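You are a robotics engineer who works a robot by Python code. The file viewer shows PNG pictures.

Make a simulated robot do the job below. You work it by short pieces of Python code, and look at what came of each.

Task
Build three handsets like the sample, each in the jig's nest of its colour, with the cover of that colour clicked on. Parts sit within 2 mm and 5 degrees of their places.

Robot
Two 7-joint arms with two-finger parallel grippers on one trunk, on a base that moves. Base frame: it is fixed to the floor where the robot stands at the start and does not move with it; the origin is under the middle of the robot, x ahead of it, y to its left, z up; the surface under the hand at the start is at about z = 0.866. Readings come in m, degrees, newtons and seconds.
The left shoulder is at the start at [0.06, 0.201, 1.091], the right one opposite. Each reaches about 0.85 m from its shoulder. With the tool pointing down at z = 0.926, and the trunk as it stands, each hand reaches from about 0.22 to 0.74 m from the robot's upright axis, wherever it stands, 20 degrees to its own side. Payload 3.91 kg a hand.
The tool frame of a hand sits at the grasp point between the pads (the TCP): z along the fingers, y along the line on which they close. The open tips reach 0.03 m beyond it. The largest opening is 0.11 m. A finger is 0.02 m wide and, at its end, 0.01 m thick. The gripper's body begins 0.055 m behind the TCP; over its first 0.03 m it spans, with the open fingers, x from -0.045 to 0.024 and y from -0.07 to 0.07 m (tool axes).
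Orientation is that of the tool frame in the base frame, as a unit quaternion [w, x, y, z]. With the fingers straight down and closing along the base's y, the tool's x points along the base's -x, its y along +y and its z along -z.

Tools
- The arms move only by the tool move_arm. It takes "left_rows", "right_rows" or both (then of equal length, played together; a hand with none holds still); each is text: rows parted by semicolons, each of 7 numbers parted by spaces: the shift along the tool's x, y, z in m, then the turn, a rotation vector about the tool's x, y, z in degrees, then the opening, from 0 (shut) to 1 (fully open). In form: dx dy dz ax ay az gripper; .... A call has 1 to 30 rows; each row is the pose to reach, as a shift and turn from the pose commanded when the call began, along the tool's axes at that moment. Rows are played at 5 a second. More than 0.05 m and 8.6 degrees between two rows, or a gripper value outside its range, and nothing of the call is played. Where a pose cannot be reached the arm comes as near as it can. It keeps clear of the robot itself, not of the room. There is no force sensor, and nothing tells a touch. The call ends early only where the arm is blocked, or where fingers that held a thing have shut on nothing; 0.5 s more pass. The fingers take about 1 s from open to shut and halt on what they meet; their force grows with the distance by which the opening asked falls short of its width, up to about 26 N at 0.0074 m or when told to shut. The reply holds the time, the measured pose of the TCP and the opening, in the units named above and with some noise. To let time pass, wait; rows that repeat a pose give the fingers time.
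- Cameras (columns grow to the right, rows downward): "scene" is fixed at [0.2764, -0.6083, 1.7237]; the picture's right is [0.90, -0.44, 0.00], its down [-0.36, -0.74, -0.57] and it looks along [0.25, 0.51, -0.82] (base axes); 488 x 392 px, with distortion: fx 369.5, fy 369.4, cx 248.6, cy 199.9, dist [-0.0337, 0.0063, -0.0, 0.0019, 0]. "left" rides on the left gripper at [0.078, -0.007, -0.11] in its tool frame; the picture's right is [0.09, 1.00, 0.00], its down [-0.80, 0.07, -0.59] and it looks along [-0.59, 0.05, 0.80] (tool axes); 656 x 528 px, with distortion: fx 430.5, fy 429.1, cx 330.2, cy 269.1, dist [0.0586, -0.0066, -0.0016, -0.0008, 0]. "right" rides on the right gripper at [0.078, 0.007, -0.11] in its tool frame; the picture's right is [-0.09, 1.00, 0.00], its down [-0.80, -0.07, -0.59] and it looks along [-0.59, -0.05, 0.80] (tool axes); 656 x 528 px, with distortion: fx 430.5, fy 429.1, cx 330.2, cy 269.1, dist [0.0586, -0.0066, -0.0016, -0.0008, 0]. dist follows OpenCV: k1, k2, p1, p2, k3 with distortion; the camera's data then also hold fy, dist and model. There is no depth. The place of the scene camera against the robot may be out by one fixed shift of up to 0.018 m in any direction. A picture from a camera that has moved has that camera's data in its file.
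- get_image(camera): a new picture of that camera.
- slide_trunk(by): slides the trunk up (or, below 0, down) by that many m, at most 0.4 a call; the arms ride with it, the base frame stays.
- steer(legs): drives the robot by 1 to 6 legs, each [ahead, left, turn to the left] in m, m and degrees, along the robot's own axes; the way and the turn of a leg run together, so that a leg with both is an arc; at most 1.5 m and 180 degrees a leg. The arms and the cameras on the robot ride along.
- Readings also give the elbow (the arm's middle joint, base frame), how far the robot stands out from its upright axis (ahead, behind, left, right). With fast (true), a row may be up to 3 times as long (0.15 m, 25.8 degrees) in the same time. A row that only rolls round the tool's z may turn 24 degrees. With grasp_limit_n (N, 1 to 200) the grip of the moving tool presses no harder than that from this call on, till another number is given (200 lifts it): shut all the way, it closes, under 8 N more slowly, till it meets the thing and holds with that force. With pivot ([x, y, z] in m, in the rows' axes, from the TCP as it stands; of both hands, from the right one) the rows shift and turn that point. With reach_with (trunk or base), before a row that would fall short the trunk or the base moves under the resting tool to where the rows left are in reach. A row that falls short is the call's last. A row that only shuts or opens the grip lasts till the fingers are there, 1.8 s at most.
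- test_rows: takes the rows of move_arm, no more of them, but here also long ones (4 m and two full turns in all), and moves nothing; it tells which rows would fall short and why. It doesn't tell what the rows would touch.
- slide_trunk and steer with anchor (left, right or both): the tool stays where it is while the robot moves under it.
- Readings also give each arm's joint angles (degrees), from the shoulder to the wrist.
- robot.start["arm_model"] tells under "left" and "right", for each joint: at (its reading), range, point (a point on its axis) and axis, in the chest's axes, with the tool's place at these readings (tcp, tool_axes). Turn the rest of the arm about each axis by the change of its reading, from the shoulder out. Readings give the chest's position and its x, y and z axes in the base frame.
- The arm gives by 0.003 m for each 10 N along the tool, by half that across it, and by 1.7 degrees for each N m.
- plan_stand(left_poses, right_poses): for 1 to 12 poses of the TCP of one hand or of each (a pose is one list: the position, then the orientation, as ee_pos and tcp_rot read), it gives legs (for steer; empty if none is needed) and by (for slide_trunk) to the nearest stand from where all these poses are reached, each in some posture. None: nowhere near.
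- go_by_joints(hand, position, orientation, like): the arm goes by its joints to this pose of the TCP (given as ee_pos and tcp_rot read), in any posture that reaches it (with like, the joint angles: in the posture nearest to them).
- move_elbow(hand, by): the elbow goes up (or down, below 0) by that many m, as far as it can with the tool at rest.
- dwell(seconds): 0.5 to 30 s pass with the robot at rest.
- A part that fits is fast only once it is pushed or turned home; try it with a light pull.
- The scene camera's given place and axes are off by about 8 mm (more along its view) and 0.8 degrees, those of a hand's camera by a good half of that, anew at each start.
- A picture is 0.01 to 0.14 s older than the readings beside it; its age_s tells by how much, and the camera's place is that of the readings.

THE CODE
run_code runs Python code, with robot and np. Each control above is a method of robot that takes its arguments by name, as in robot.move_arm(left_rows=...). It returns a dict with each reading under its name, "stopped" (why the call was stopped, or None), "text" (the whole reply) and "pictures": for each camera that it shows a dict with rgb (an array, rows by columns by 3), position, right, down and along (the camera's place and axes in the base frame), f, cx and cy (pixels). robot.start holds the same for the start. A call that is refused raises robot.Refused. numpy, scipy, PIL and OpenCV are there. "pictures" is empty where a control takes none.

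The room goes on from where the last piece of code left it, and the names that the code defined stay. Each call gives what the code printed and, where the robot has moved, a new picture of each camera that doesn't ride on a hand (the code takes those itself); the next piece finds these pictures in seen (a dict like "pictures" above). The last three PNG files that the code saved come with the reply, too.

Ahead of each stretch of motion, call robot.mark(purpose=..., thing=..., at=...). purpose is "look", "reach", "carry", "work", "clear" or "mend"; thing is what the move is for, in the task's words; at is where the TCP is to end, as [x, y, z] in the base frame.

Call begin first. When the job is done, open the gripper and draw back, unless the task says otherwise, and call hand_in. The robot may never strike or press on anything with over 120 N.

Request:
begin()

```text
The code runs in /workdir/runs/start0.
t: 0.0
left_ee_pos: [0.4436, 0.0374, 1.1026]
left_tcp_rot: [0.0, 0.0, 1.0, 0.001]
left_grip_width: 0.1098
left_joint angles: [-31.2, 29.9, -0.4, 87.6, -17.7, 73.8, 37.5]
left_elbow: [0.2019, 0.2223, 1.3966]
right_ee_pos: [0.4109, -0.2909, 1.105]
right_tcp_rot: [0.0, 0.0, 1.0, 0.0]
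right_grip_width: 0.11
right_joint angles: [-9.0, 9.3, -11.6, 99.0, -19.2, 72.0, 3.5]
right_elbow: [0.1129, -0.3083, 1.4086]
trunk travel left (down, up): [-0.535, 0.055]
robot x, y, heading: [-0.0029, -0.0007, -0.5]
stands out: [0.497, 0.287, 0.296, 0.369]
chest position: [0.0029, -0.0003, 1.0907]
chest axes: [[1.0, 0.0, -0.0017], [0.0, 1.0, 0.0006], [0.0017, -0.0006, 1.0]]
at 0 s; pictures: scene
```

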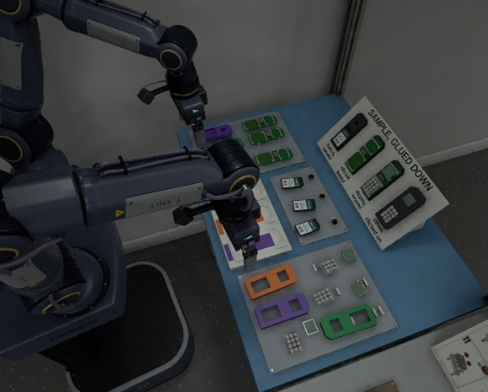

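```python
from PIL import Image
import cv2, json
print({k:(v if k not in('pictures','text') else None) for k,v in robot.start.items()})
def save(p,name,s=2):
    im=Image.fromarray(p['rgb']); im=im.resize((im.width*s,im.height*s),Image.BICUBIC); im.save(name)
P={}
for c in ['scene','left','right']:
    r=robot.get_image(camera=c)
    p=r['pictures'][c]; P[c]=p
    print(c,{k:v for k,v in p.items() if k!='rgb'})
    save(p,c+'.png',3 if c=='scene' else 2)
```

```text
{'stopped': None, 'text': None, 't': 0.0, 'left_ee_pos': [0.4436, 0.0374, 1.1026], 'left_tcp_rot': [0.0, 0.0, 1.0, 0.001], 'left_grip_width': 0.1098, 'left_joint angles': [-31.2, 29.9, -0.4, 87.6, -17.7, 73.8, 37.5], 'left_elbow': [0.2019, 0.2223, 1.3966], 'right_ee_pos': [0.4109, -0.2909, 1.105], 'right_tcp_rot': [0.0, 0.0, 1.0, 0.0], 'right_grip_width': 0.11, 'right_joint angles': [-9.0, 9.3, -11.6, 99.0, -19.2, 72.0, 3.5], 'right_elbow': [0.1129, -0.3083, 1.4086], 'trunk travel left (down, up)': [-0.535, 0.055], 'robot x, y, heading': [-0.0029, -0.0007, -0.5], 'stands out': [0.497, 0.287, 0.296, 0.369], 'chest position': [0.0029, -0.0003, 1.0907], 'chest axes': [[1.0, 0.0, -0.0017], [0.0, 1.0, 0.0006], [0.0017, -0.0006, 1.0]], 'pictures': None, 'arm_model': {'left': {'at': [-31.15, 29.93, -0.38, 87.6, -17.69, 73.77, 37.46], 'range': [[-129.0, 129.0], [-84.0, 118.0], [-147.0, 147.0], [2.0, 152.0], [-164.0, 164.0], [-115.0, 115.0], [-172.0, 172.0]], 'point': [[0.0584, 0.1468, -0.1509], [0.0582, 0.202, 0.0002], [0.1013, 0.2076, 0.0918], [0.202, 0.2207, 0.3055], [0.2782, 0.1624, 0.2778], [0.44, 0.0384, 0.219], [0.4402, 0.0384, 0.149]], 'axis': [[-0.0015, 0.3434, 0.9392], [0.5178, 0.8037, -0.2931], [-0.4255, -0.0553, -0.9033], [0.5129, 0.8076, -0.291], [-0.7628, 0.5842, 0.2772], [0.6083, 0.7937, 0.001], [-0.0025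, 0.0006, 1.0]], 'slides': [False, False, False, False, False, False, False], 'tcp': [0.4405, 0.0383, 0.014], 'tool_axes': [[-1.0, 0.0001, -0.0025], [0.0001, 1.0, -0.0006], [0.0025, -0.0006, -1.0]]}, 'right': {'at': [-8.98, 9.26, -11.6, 98.96, -19.15, 71.99, 3.49], 'range': [[-129.0, 129.0], [-84.0, 118.0], [-147.0, 147.0], [2.0, 152.0], [-164.0, 164.0], [-115.0, 115.0], [-172.0, 172.0]], 'point': [[0.0584, -0.1457, -0.1508], [0.0582, -0.2008, 0.0004], [0.0742, -0.2326, 0.0954], [0.1114, -0.307, 0.3169], [0.2063, -0.3012, 0.2863], [0.4078, -0.2889, 0.2212], [0.408, -0.2889, 0.1512]], 'axis': [[0.0016, 0.3424, -0.9396], [-0.1567, 0.9281, 0.3379], [0.1575, -0.3143, 0.9362], [0.0425, 0.9493, 0.3115], [0.9501, 0.0581, -0.3067], [-0.0613, 0.9981, -0.0008], [0.0026, -0.0007, -1.0]], 'slides': [False, False, False, False, False, False, False], 'tcp': [0.4084, -0.289, 0.0162], 'tool_axes': [[-1.0, -0.0004, -0.0026], [-0.0004, 1.0, -0.0007], [0.0026, -0.0007, -1.0]]}}}
scene {'position': array([ 0.2764, -0.6083,  1.7237]), 'right': array([ 0.8981, -0.4399,  0.    ]), 'down': array([-0.3613, -0.7376, -0.5704]), 'along': array([ 0.2509,  0.5123, -0.8213]), 'f': 369.5, 'cx': 248.6, 'cy': 199.9, 'fy': 369.4, 'dist': array([-0.0337,  0.0063, -0.    ,  0.0019,  0.    ]), 'model': 'radial', 'age_s': 0.079}
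left {'position': array([0.366 , 0.0297, 1.2146]), 'right': array([-0.0874,  0.9961,  0.0012]), 'down': array([0.801 , 0.0696, 0.5946]), 'along': array([ 0.5923,  0.0529, -0.804 ]), 'f': 430.5, 'cx': 330.2, 'cy': 269.1, 'fy': 429.1, 'dist': array([ 0.0586, -0.0066, -0.0016, -0.0008,  0.    ]), 'model': 'radial', 'age_s': 0.034}
right {'position': array([ 0.3352, -0.2826,  1.2155]), 'right': array([ 8.660e-02,  9.963e-01, -1.000e-04]), 'down': array([ 0.8017, -0.0697,  0.5936]), 'along': array([ 0.5914, -0.0515, -0.8047]), 'f': 430.5, 'cx': 330.2, 'cy': 269.1, 'fy': 429.1, 'dist': array([ 0.0586, -0.0066, -0.0016, -0.0008,  0.    ]), 'model': 'radial', 'age_s': 0.041}
at 0 s; pictures: scene.png, left.png, right.png
```

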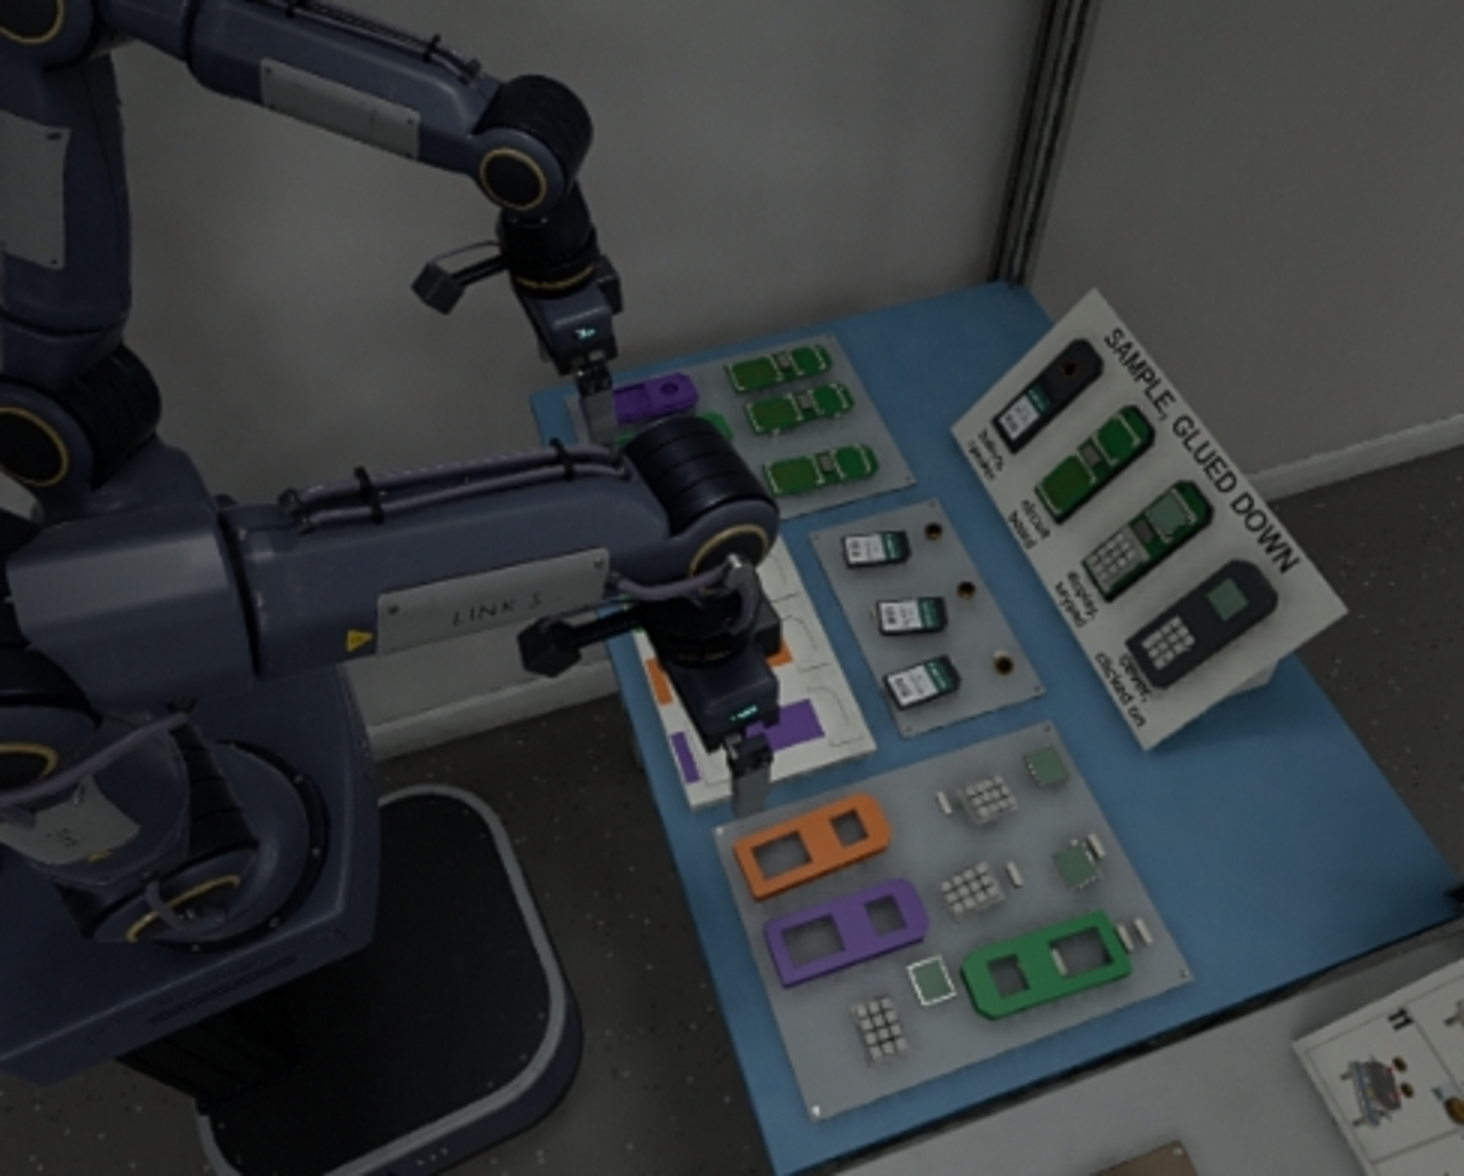

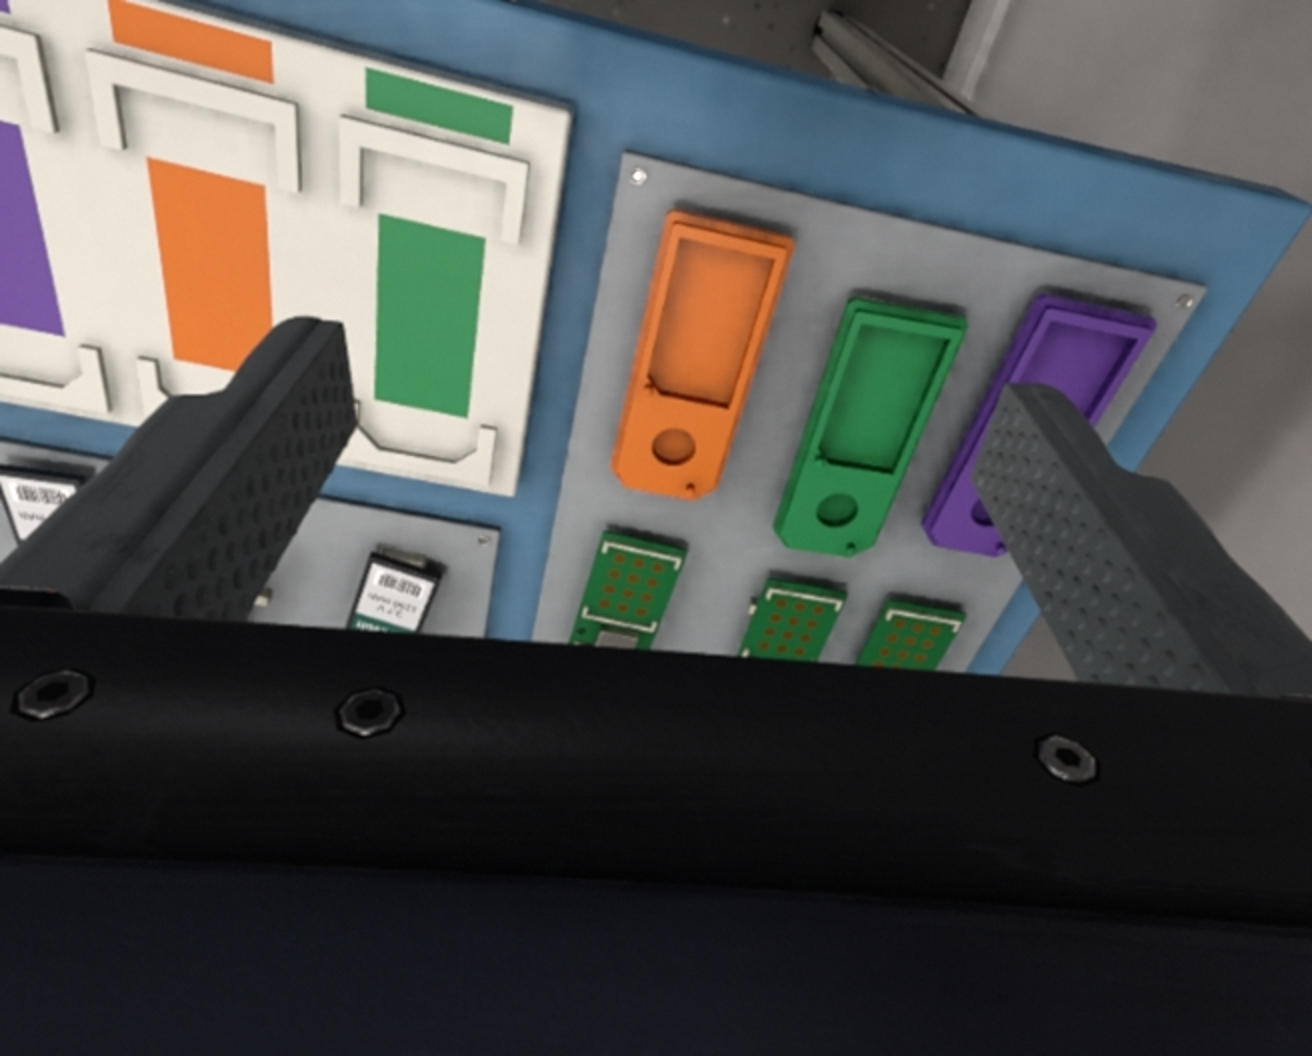

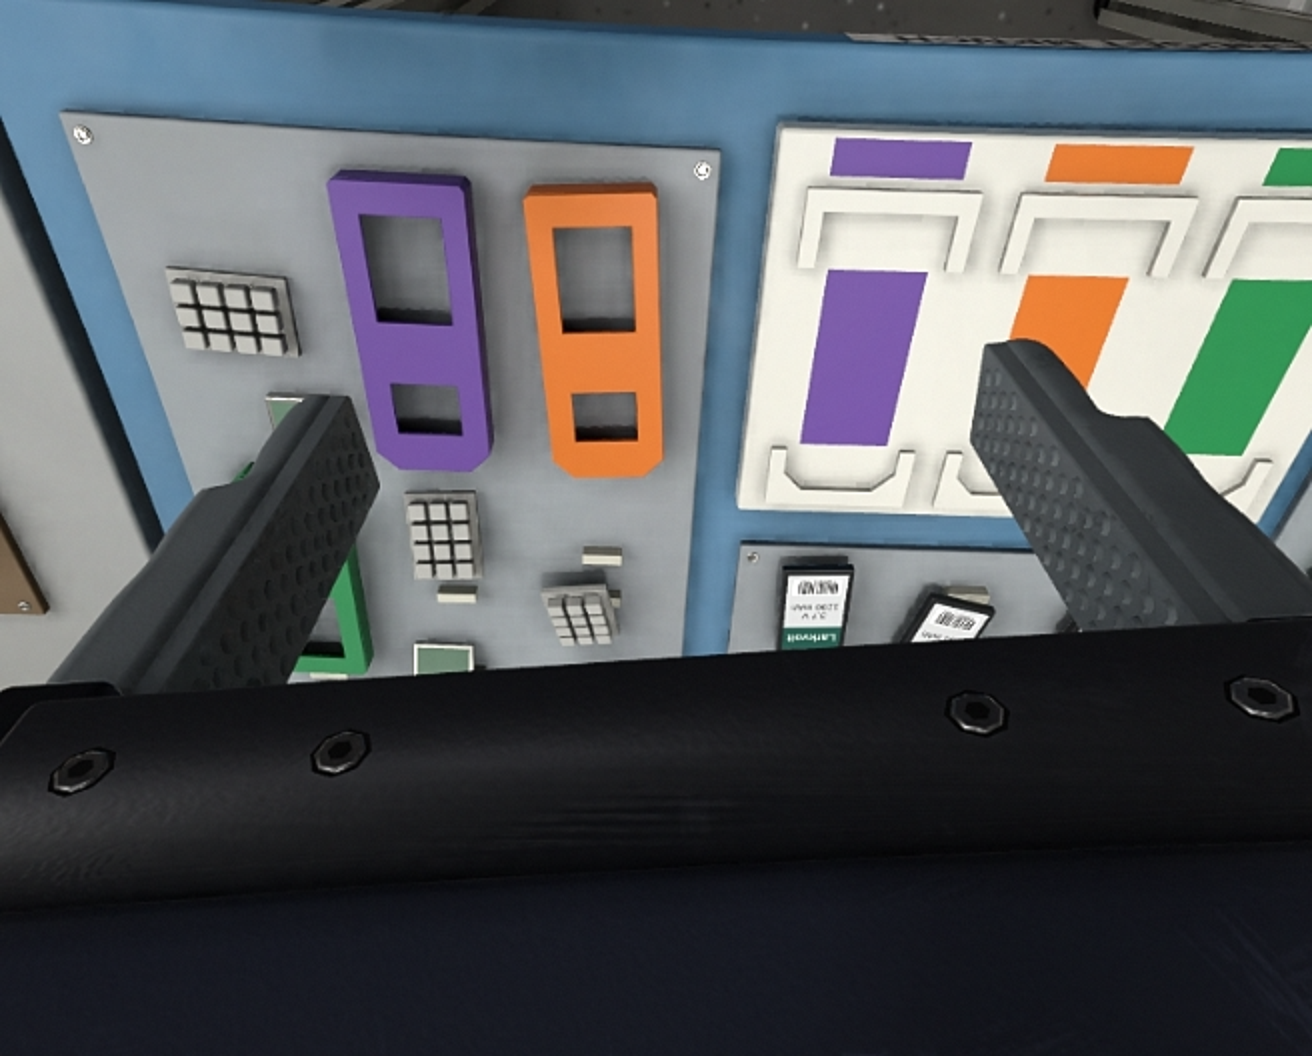

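```python
def grab(c,n=4):
    ims=[];ps=[]
    for i in range(n):
        r=robot.get_image(camera=c); p=r['pictures'][c]; ims.append(p['rgb'].astype(float)); ps.append(p)
    q=dict(ps[-1]); q['rgb']=np.clip(np.mean(ims,0),0,255).astype(np.uint8); q['rgbf']=np.mean(ims,0)
    for k in ['position','right','down','along']:
        q[k]=np.mean([p[k] for p in ps],0)
    q['r']={k:v for k,v in r.items() if k not in('pictures',)}
    return q
def crop(p,box,name,s=6,gain=1.0):
    x0,y0,x1,y1=box
    a=p['rgbf'] if 'rgbf' in p else p['rgb'].astype(float)
    a=np.clip(a[y0:y1,x0:x1]*gain,0,255).astype(np.uint8)
    Image.fromarray(a).resize(((x1-x0)*s,(y1-y0)*s),Image.LANCZOS).save(name)
S0=grab('scene',12)
print(S0['r'])
crop(S0,(310,90,455,255),'a.png',8,1.7)
crop(S0,(230,230,410,380),'b.png',8,1.7)
crop(S0,(185,100,360,255),'c.png',8,1.7)
```

```text
{'stopped': None, 'text': 'taken', 'taken': ''}
at 0 s; pictures: a.png, b.png, c.png
```

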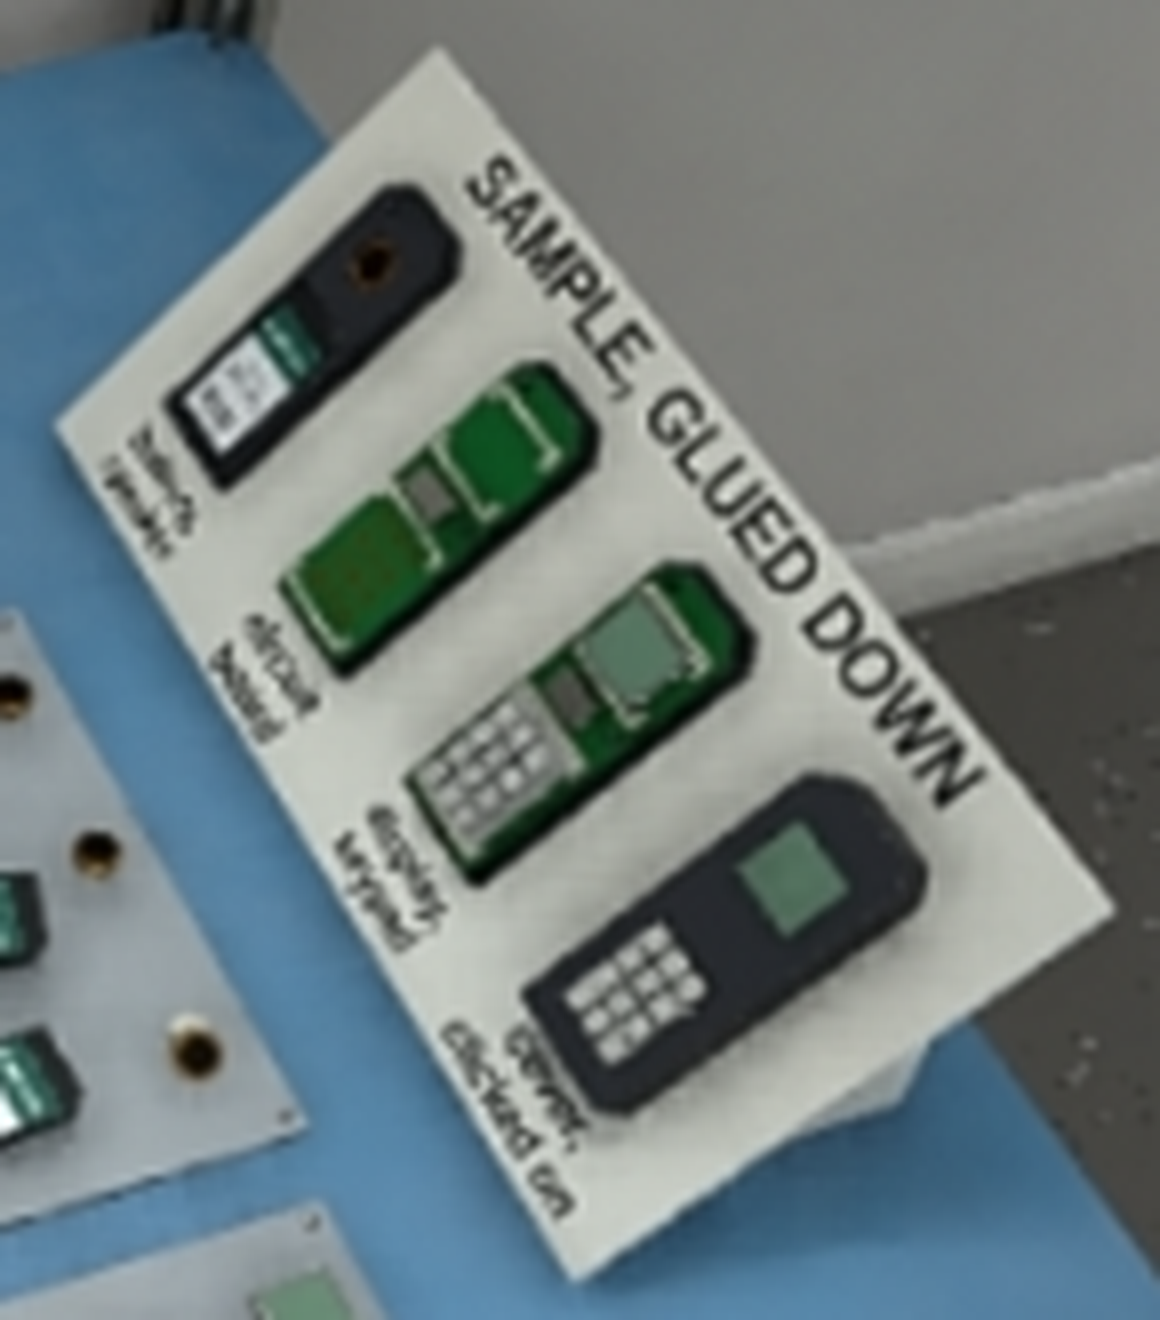

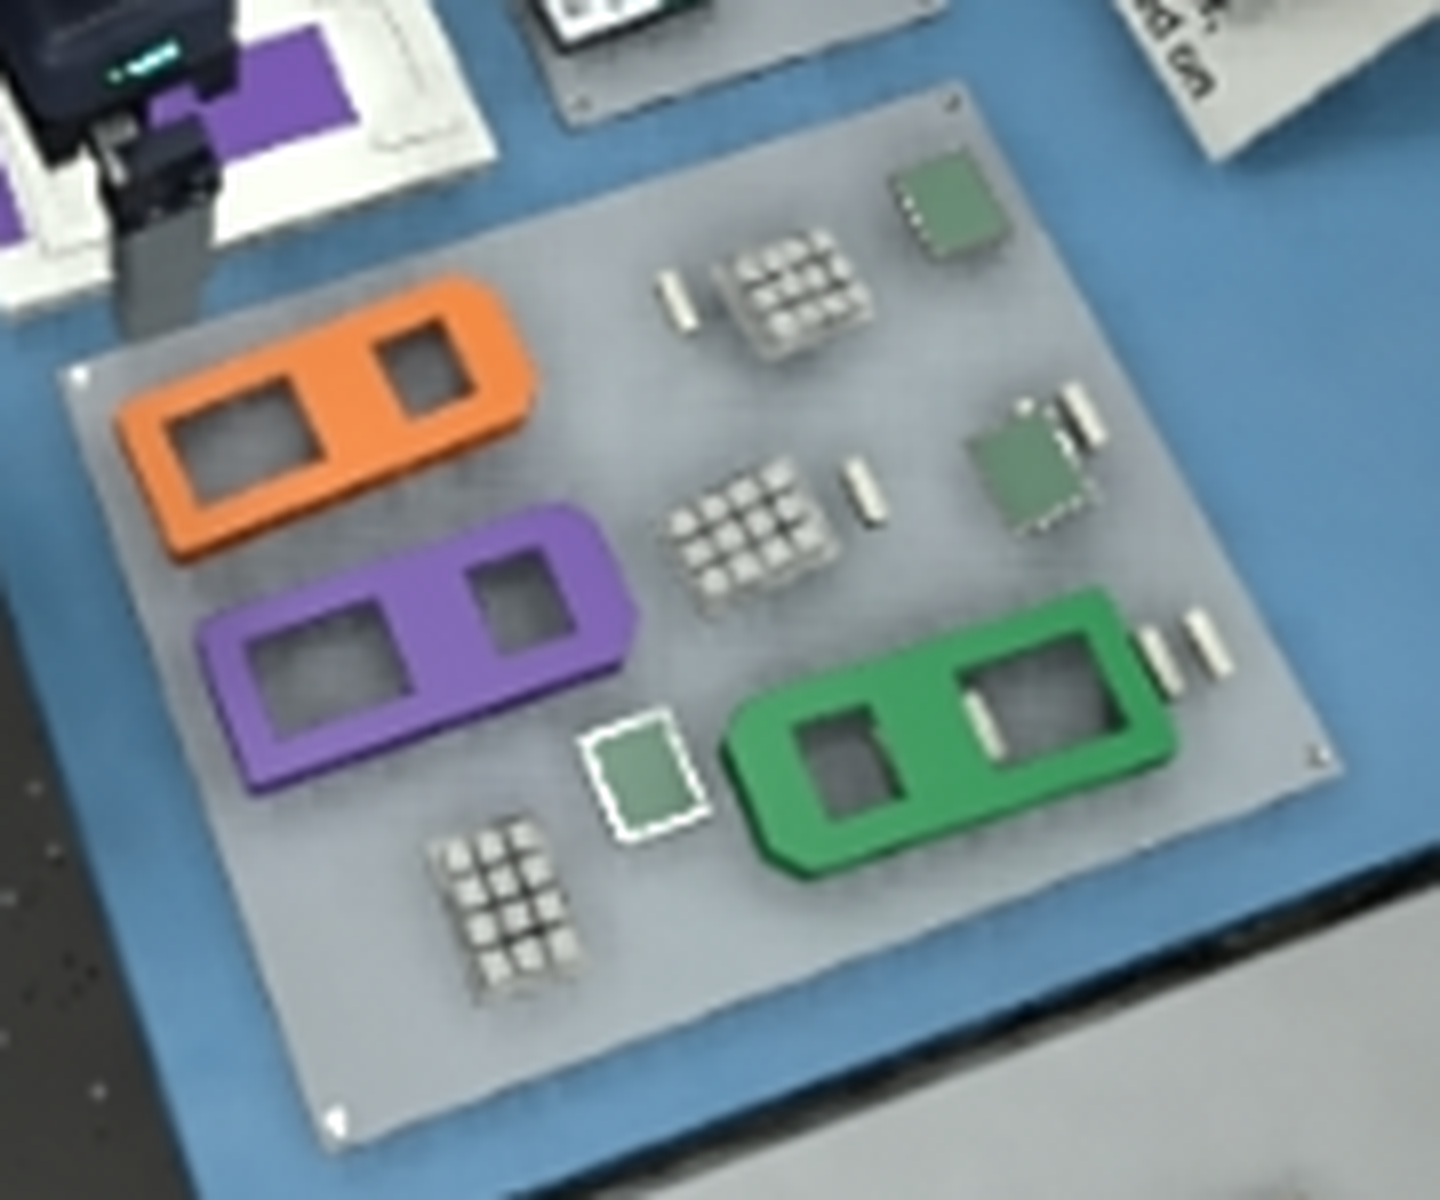

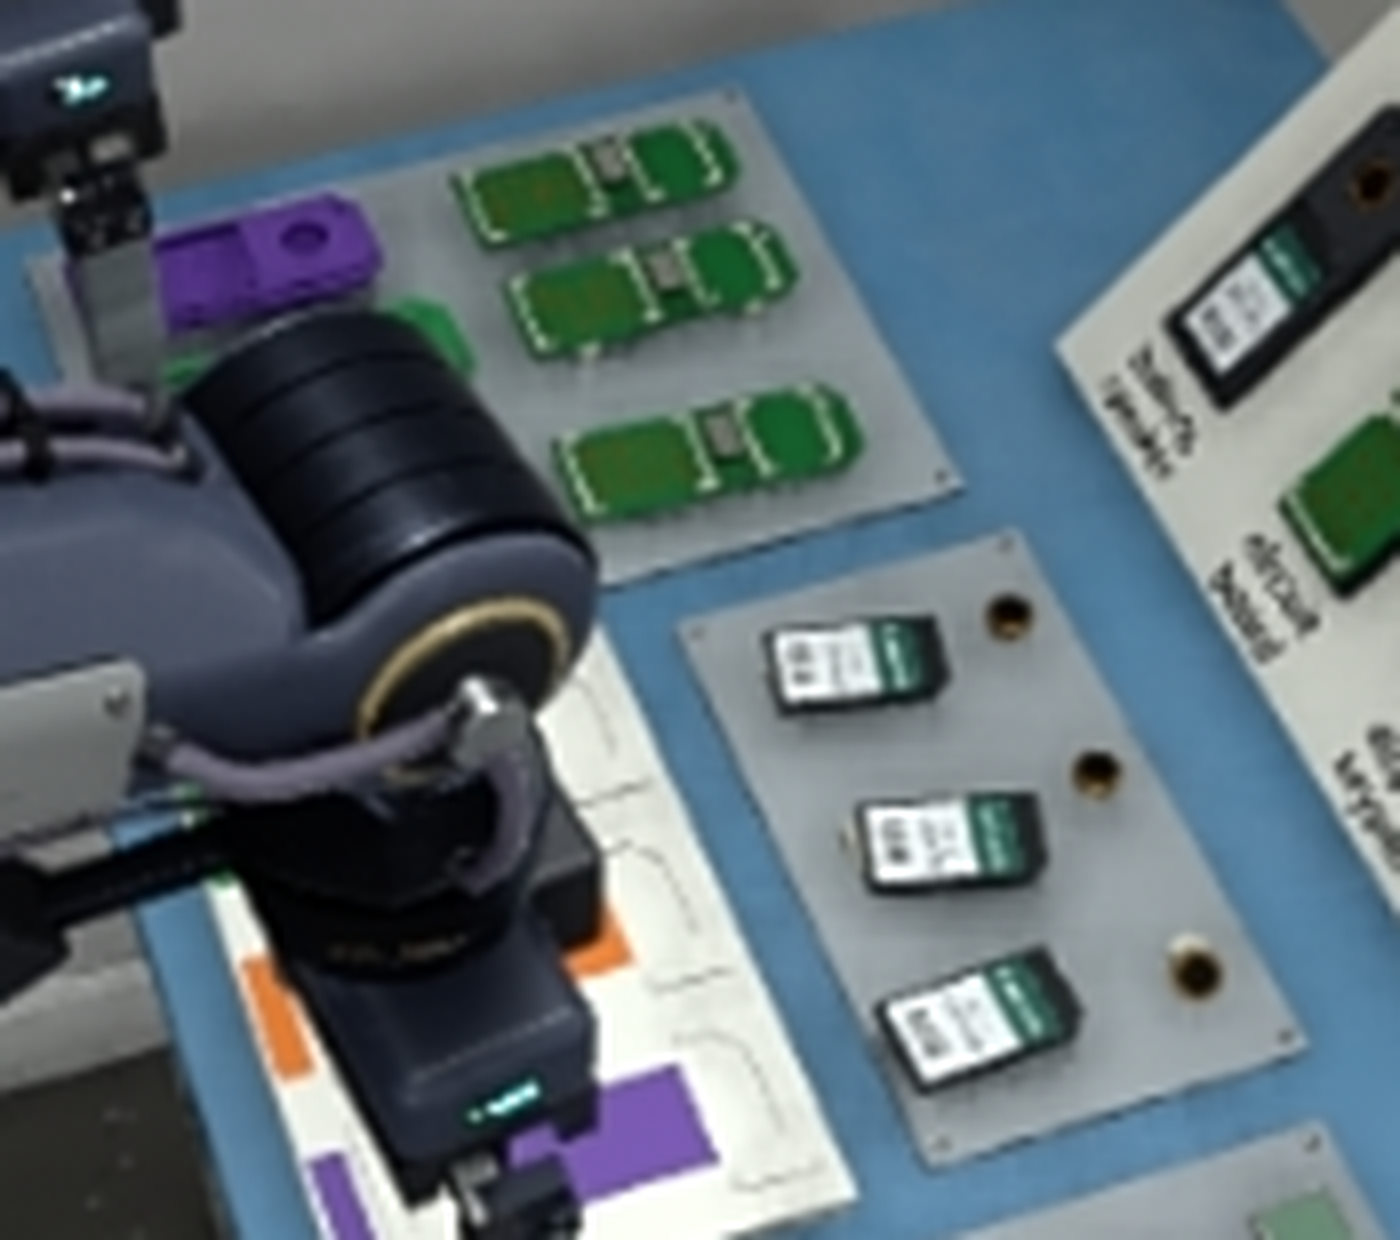

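```python
from scipy.spatial.transform import Rotation as Rot
from PIL import ImageDraw
def camR(p):
    R=np.stack([p['right'],p['down'],p['along']],1); u,s,vt=np.linalg.svd(R); return u@vt
def K(p): return np.array([[p['f'],0,p['cx']],[0,p['fy'],p['cy']],[0,0,1.]])
def proj(p,X):
    X=np.asarray(X,float); sh=X.shape[:-1]
    c=(X.reshape(-1,3)-p['position'])@camR(p)
    x=c[:,0]/c[:,2]; y=c[:,1]/c[:,2]; k1,k2,p1,p2,k3=p['dist']; r2=x*x+y*y
    r2c=np.minimum(r2,2.5)
    rad=1+k1*r2c+k2*r2c*r2c
    xd=x*rad+2*p1*x*y+p2*(r2+2*x*x); yd=y*rad+p1*(r2+2*y*y)+2*p2*x*y
    uv=np.stack([p['f']*xd+p['cx'],p['fy']*yd+p['cy']],1); uv[c[:,2]<=0]=-1e4
    return uv.reshape(sh+(2,))
def ray(p,uv):
    uv=np.asarray(uv,float).reshape(-1,1,2)
    n=cv2.undistortPoints(uv,K(p),np.array(p['dist'],float)).reshape(-1,2)
    d=np.c_[n,np.ones(len(n))]@camR(p).T
    return d/np.linalg.norm(d,axis=1,keepdims=True)
def onz(p,uv,z):
    d=ray(p,uv); t=(z-p['position'][2])/d[:,2]; return p['position']+d*t[:,None]
def ortho(p,xr,yr,z,res=0.0005,name=None,grid=0.02,gain=1.0):
    # up = +x, left = +y
    xs=np.arange(xr[1],xr[0],-res); ys=np.arange(yr[1],yr[0],-res)
    X,Y=np.meshgrid(xs,ys,indexing='ij')
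    uv=proj(p,np.stack([X,Y,np.full_like(X,z)],-1)).astype(np.float32)
    a=(p['rgbf'] if 'rgbf' in p else p['rgb']).astype(np.float32)
    o=cv2.remap(a,uv[...,0],uv[...,1],cv2.INTER_CUBIC)
    im=Image.fromarray(np.clip(o*gain,0,255).astype(np.uint8))
    if grid:
        d=ImageDraw.Draw(im,'RGBA')
        for x in np.arange(np.ceil(xr[0]/grid)*grid,xr[1],grid):
            r=(xr[1]-x)/res; d.line([(0,r),(im.width,r)],fill=(255,255,0,60)); d.text((2,r-10),'%.3f'%x,fill=(255,0,0,255))
        for y in np.arange(np.ceil(yr[0]/grid)*grid,yr[1],grid):
            c=(yr[1]-y)/res; d.line([(c,0),(c,im.height)],fill=(255,255,0,60)); d.text((c+1,2),'%.3f'%y,fill=(255,0,0,255))
    if name: im.save(name)
    return im
L0=grab('left',6); R0=grab('right',6)
ortho(S0,(0.25,0.85),(-0.55,0.35),0.866,0.0007,'a.png',0.05,1.6)
ortho(L0,(0.28,0.68),(-0.25,0.33),0.866,0.0004,'b.png',0.02)
ortho(R0,(0.28,0.68),(-0.55,0.05),0.866,0.0004,'c.png',0.02)
for q in (L0,R0): print(q['position'],q['along'])
```

```text
[0.366  0.0297 1.2146] [ 0.5923  0.0529 -0.804 ]
[ 0.3352 -0.2826  1.2155] [ 0.5914 -0.0515 -0.8047]
at 0 s; pictures: a.png, b.png, c.png
```

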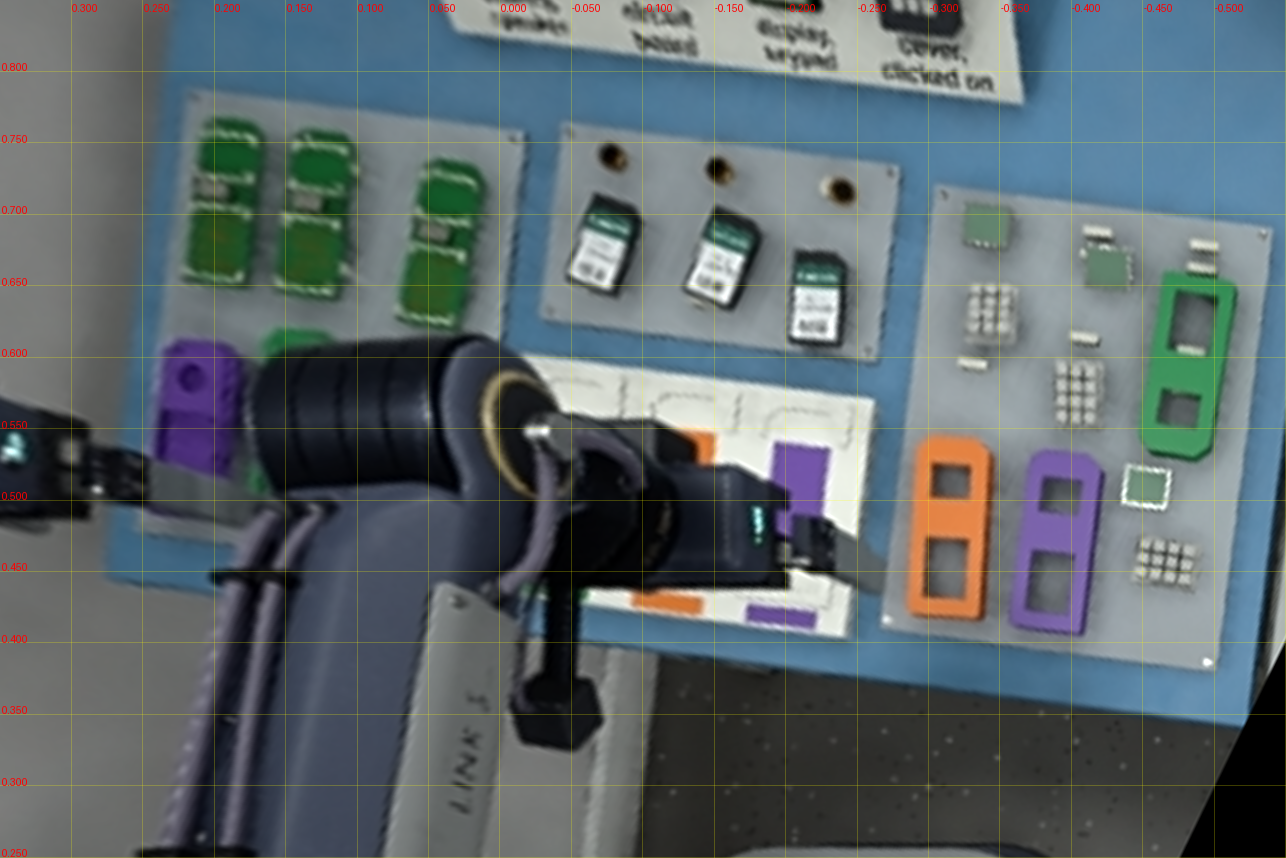

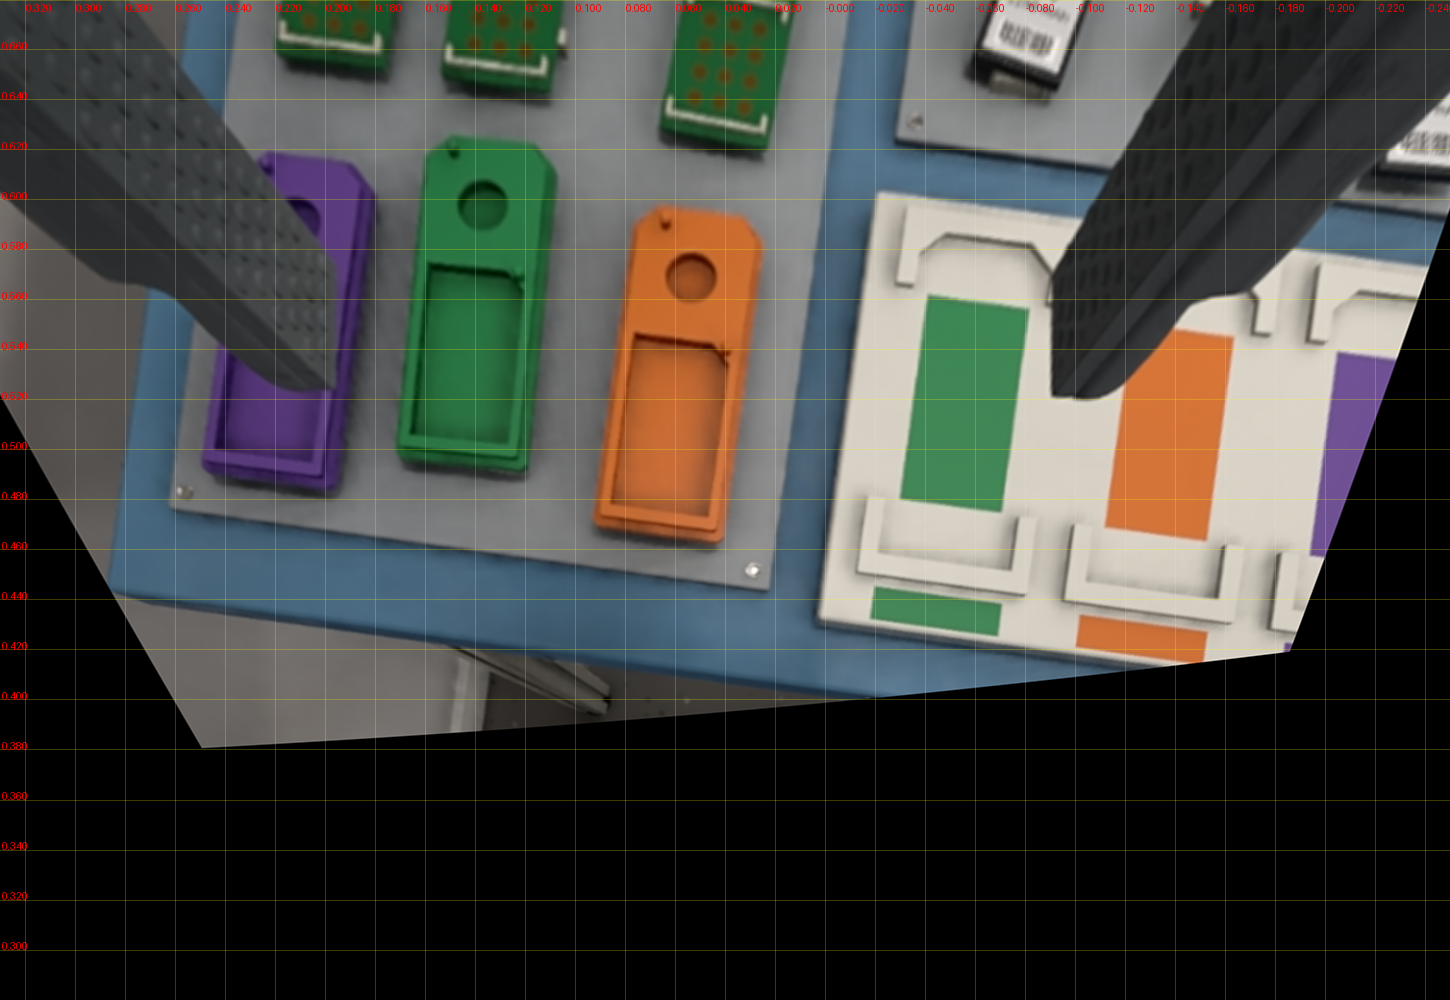

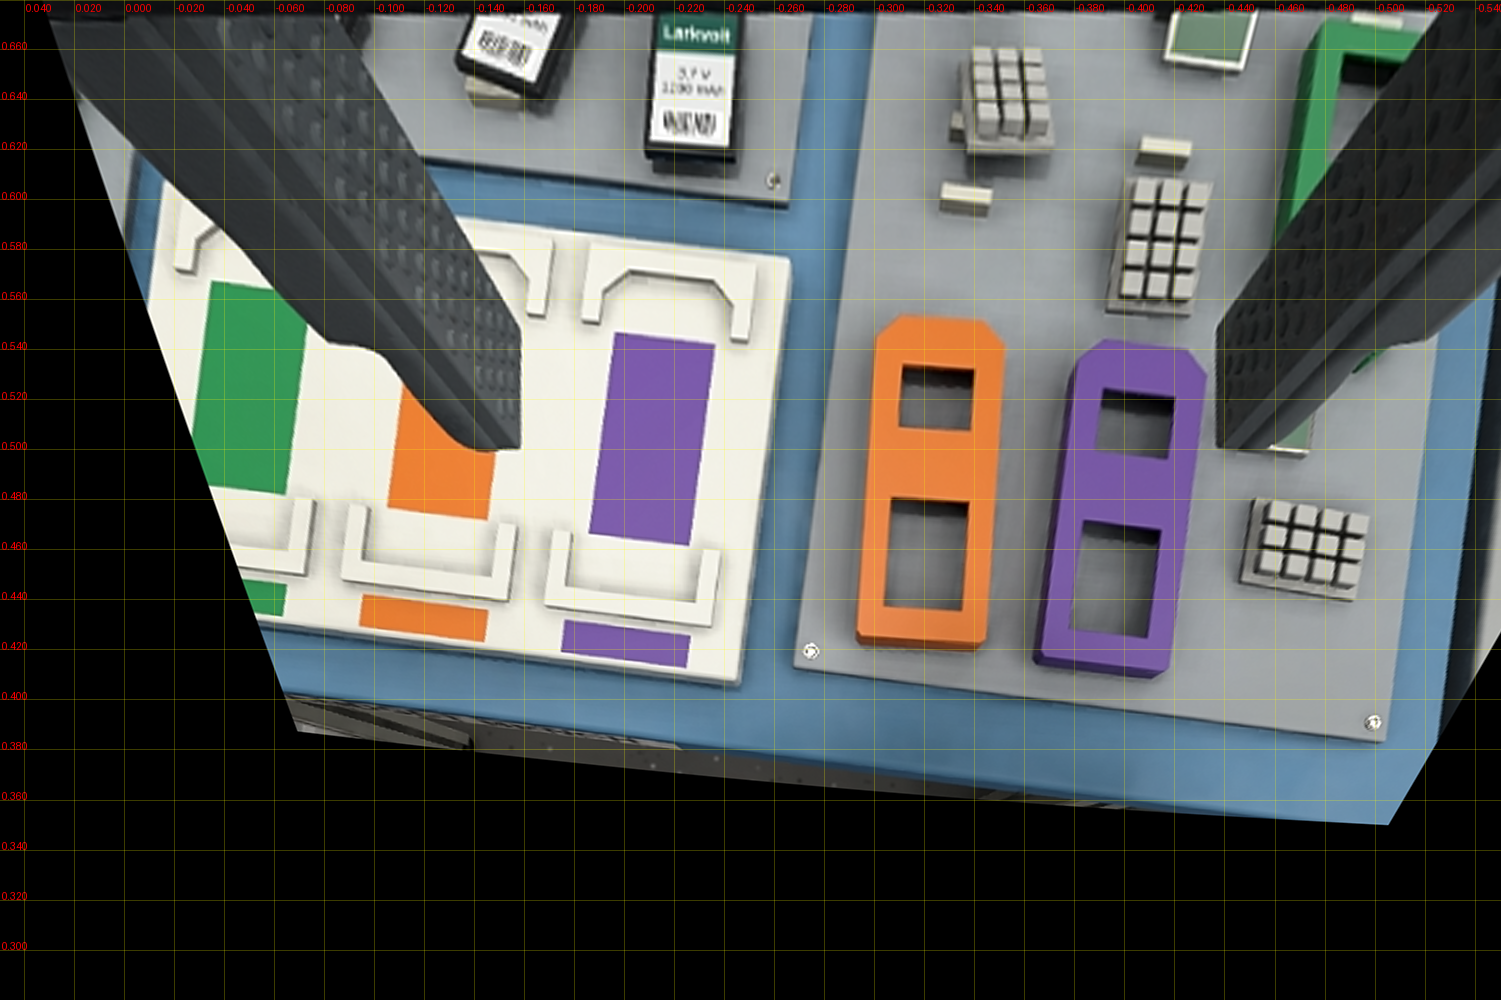

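```python
def Rtool(yaw): # fingers down, yaw about base z (deg)
    return Rot.from_euler('z',yaw,degrees=True).as_matrix()@np.diag([-1.,1,-1])
def quat(R):
    q=Rot.from_matrix(R).as_quat(); return [float(q[3]),float(q[0]),float(q[1]),float(q[2])]
def pose(x,y,z,yaw): return [x,y,z]+quat(Rtool(yaw))
lp=[pose(0.53,0.06,0.895,-7),pose(0.55,0.215,0.895,-7),pose(0.70,0.19,0.9,-7),pose(0.70,0.19,0.98,-7),pose(0.505,-0.21,0.9,-7)]
rp=[pose(0.735,-0.08,0.9,-7),pose(0.735,-0.08,0.98,-7),pose(0.66,-0.43,0.9,-7),pose(0.69,-0.34,0.9,-7),pose(0.6,-0.485,0.9,173),pose(0.46,-0.47,0.9,-97),pose(0.46,-0.47,0.9,83),pose(0.49,-0.05,0.9,-7)]
r=robot.plan_stand(left_poses=lp,right_poses=rp); print(r)
ortho(S0,(-0.3,0.9),(-0.7,0.7),0.25,0.0015,'a.png',0.1,2.5)
crop(L0,(60,140,220,320),'b.png',7,2.0)
crop(L0,(470,170,656,360),'c.png',7,2.0)
```

```text
{'stopped': None, 'text': 'legs: [[0.15, 0.0, 0.0]]\nby: 0.0', 'legs': [[0.15, 0.0, 0.0]], 'by': 0.0, 'pictures': {}}
at 0 s; pictures: scene, a.png, b.png, c.png
```

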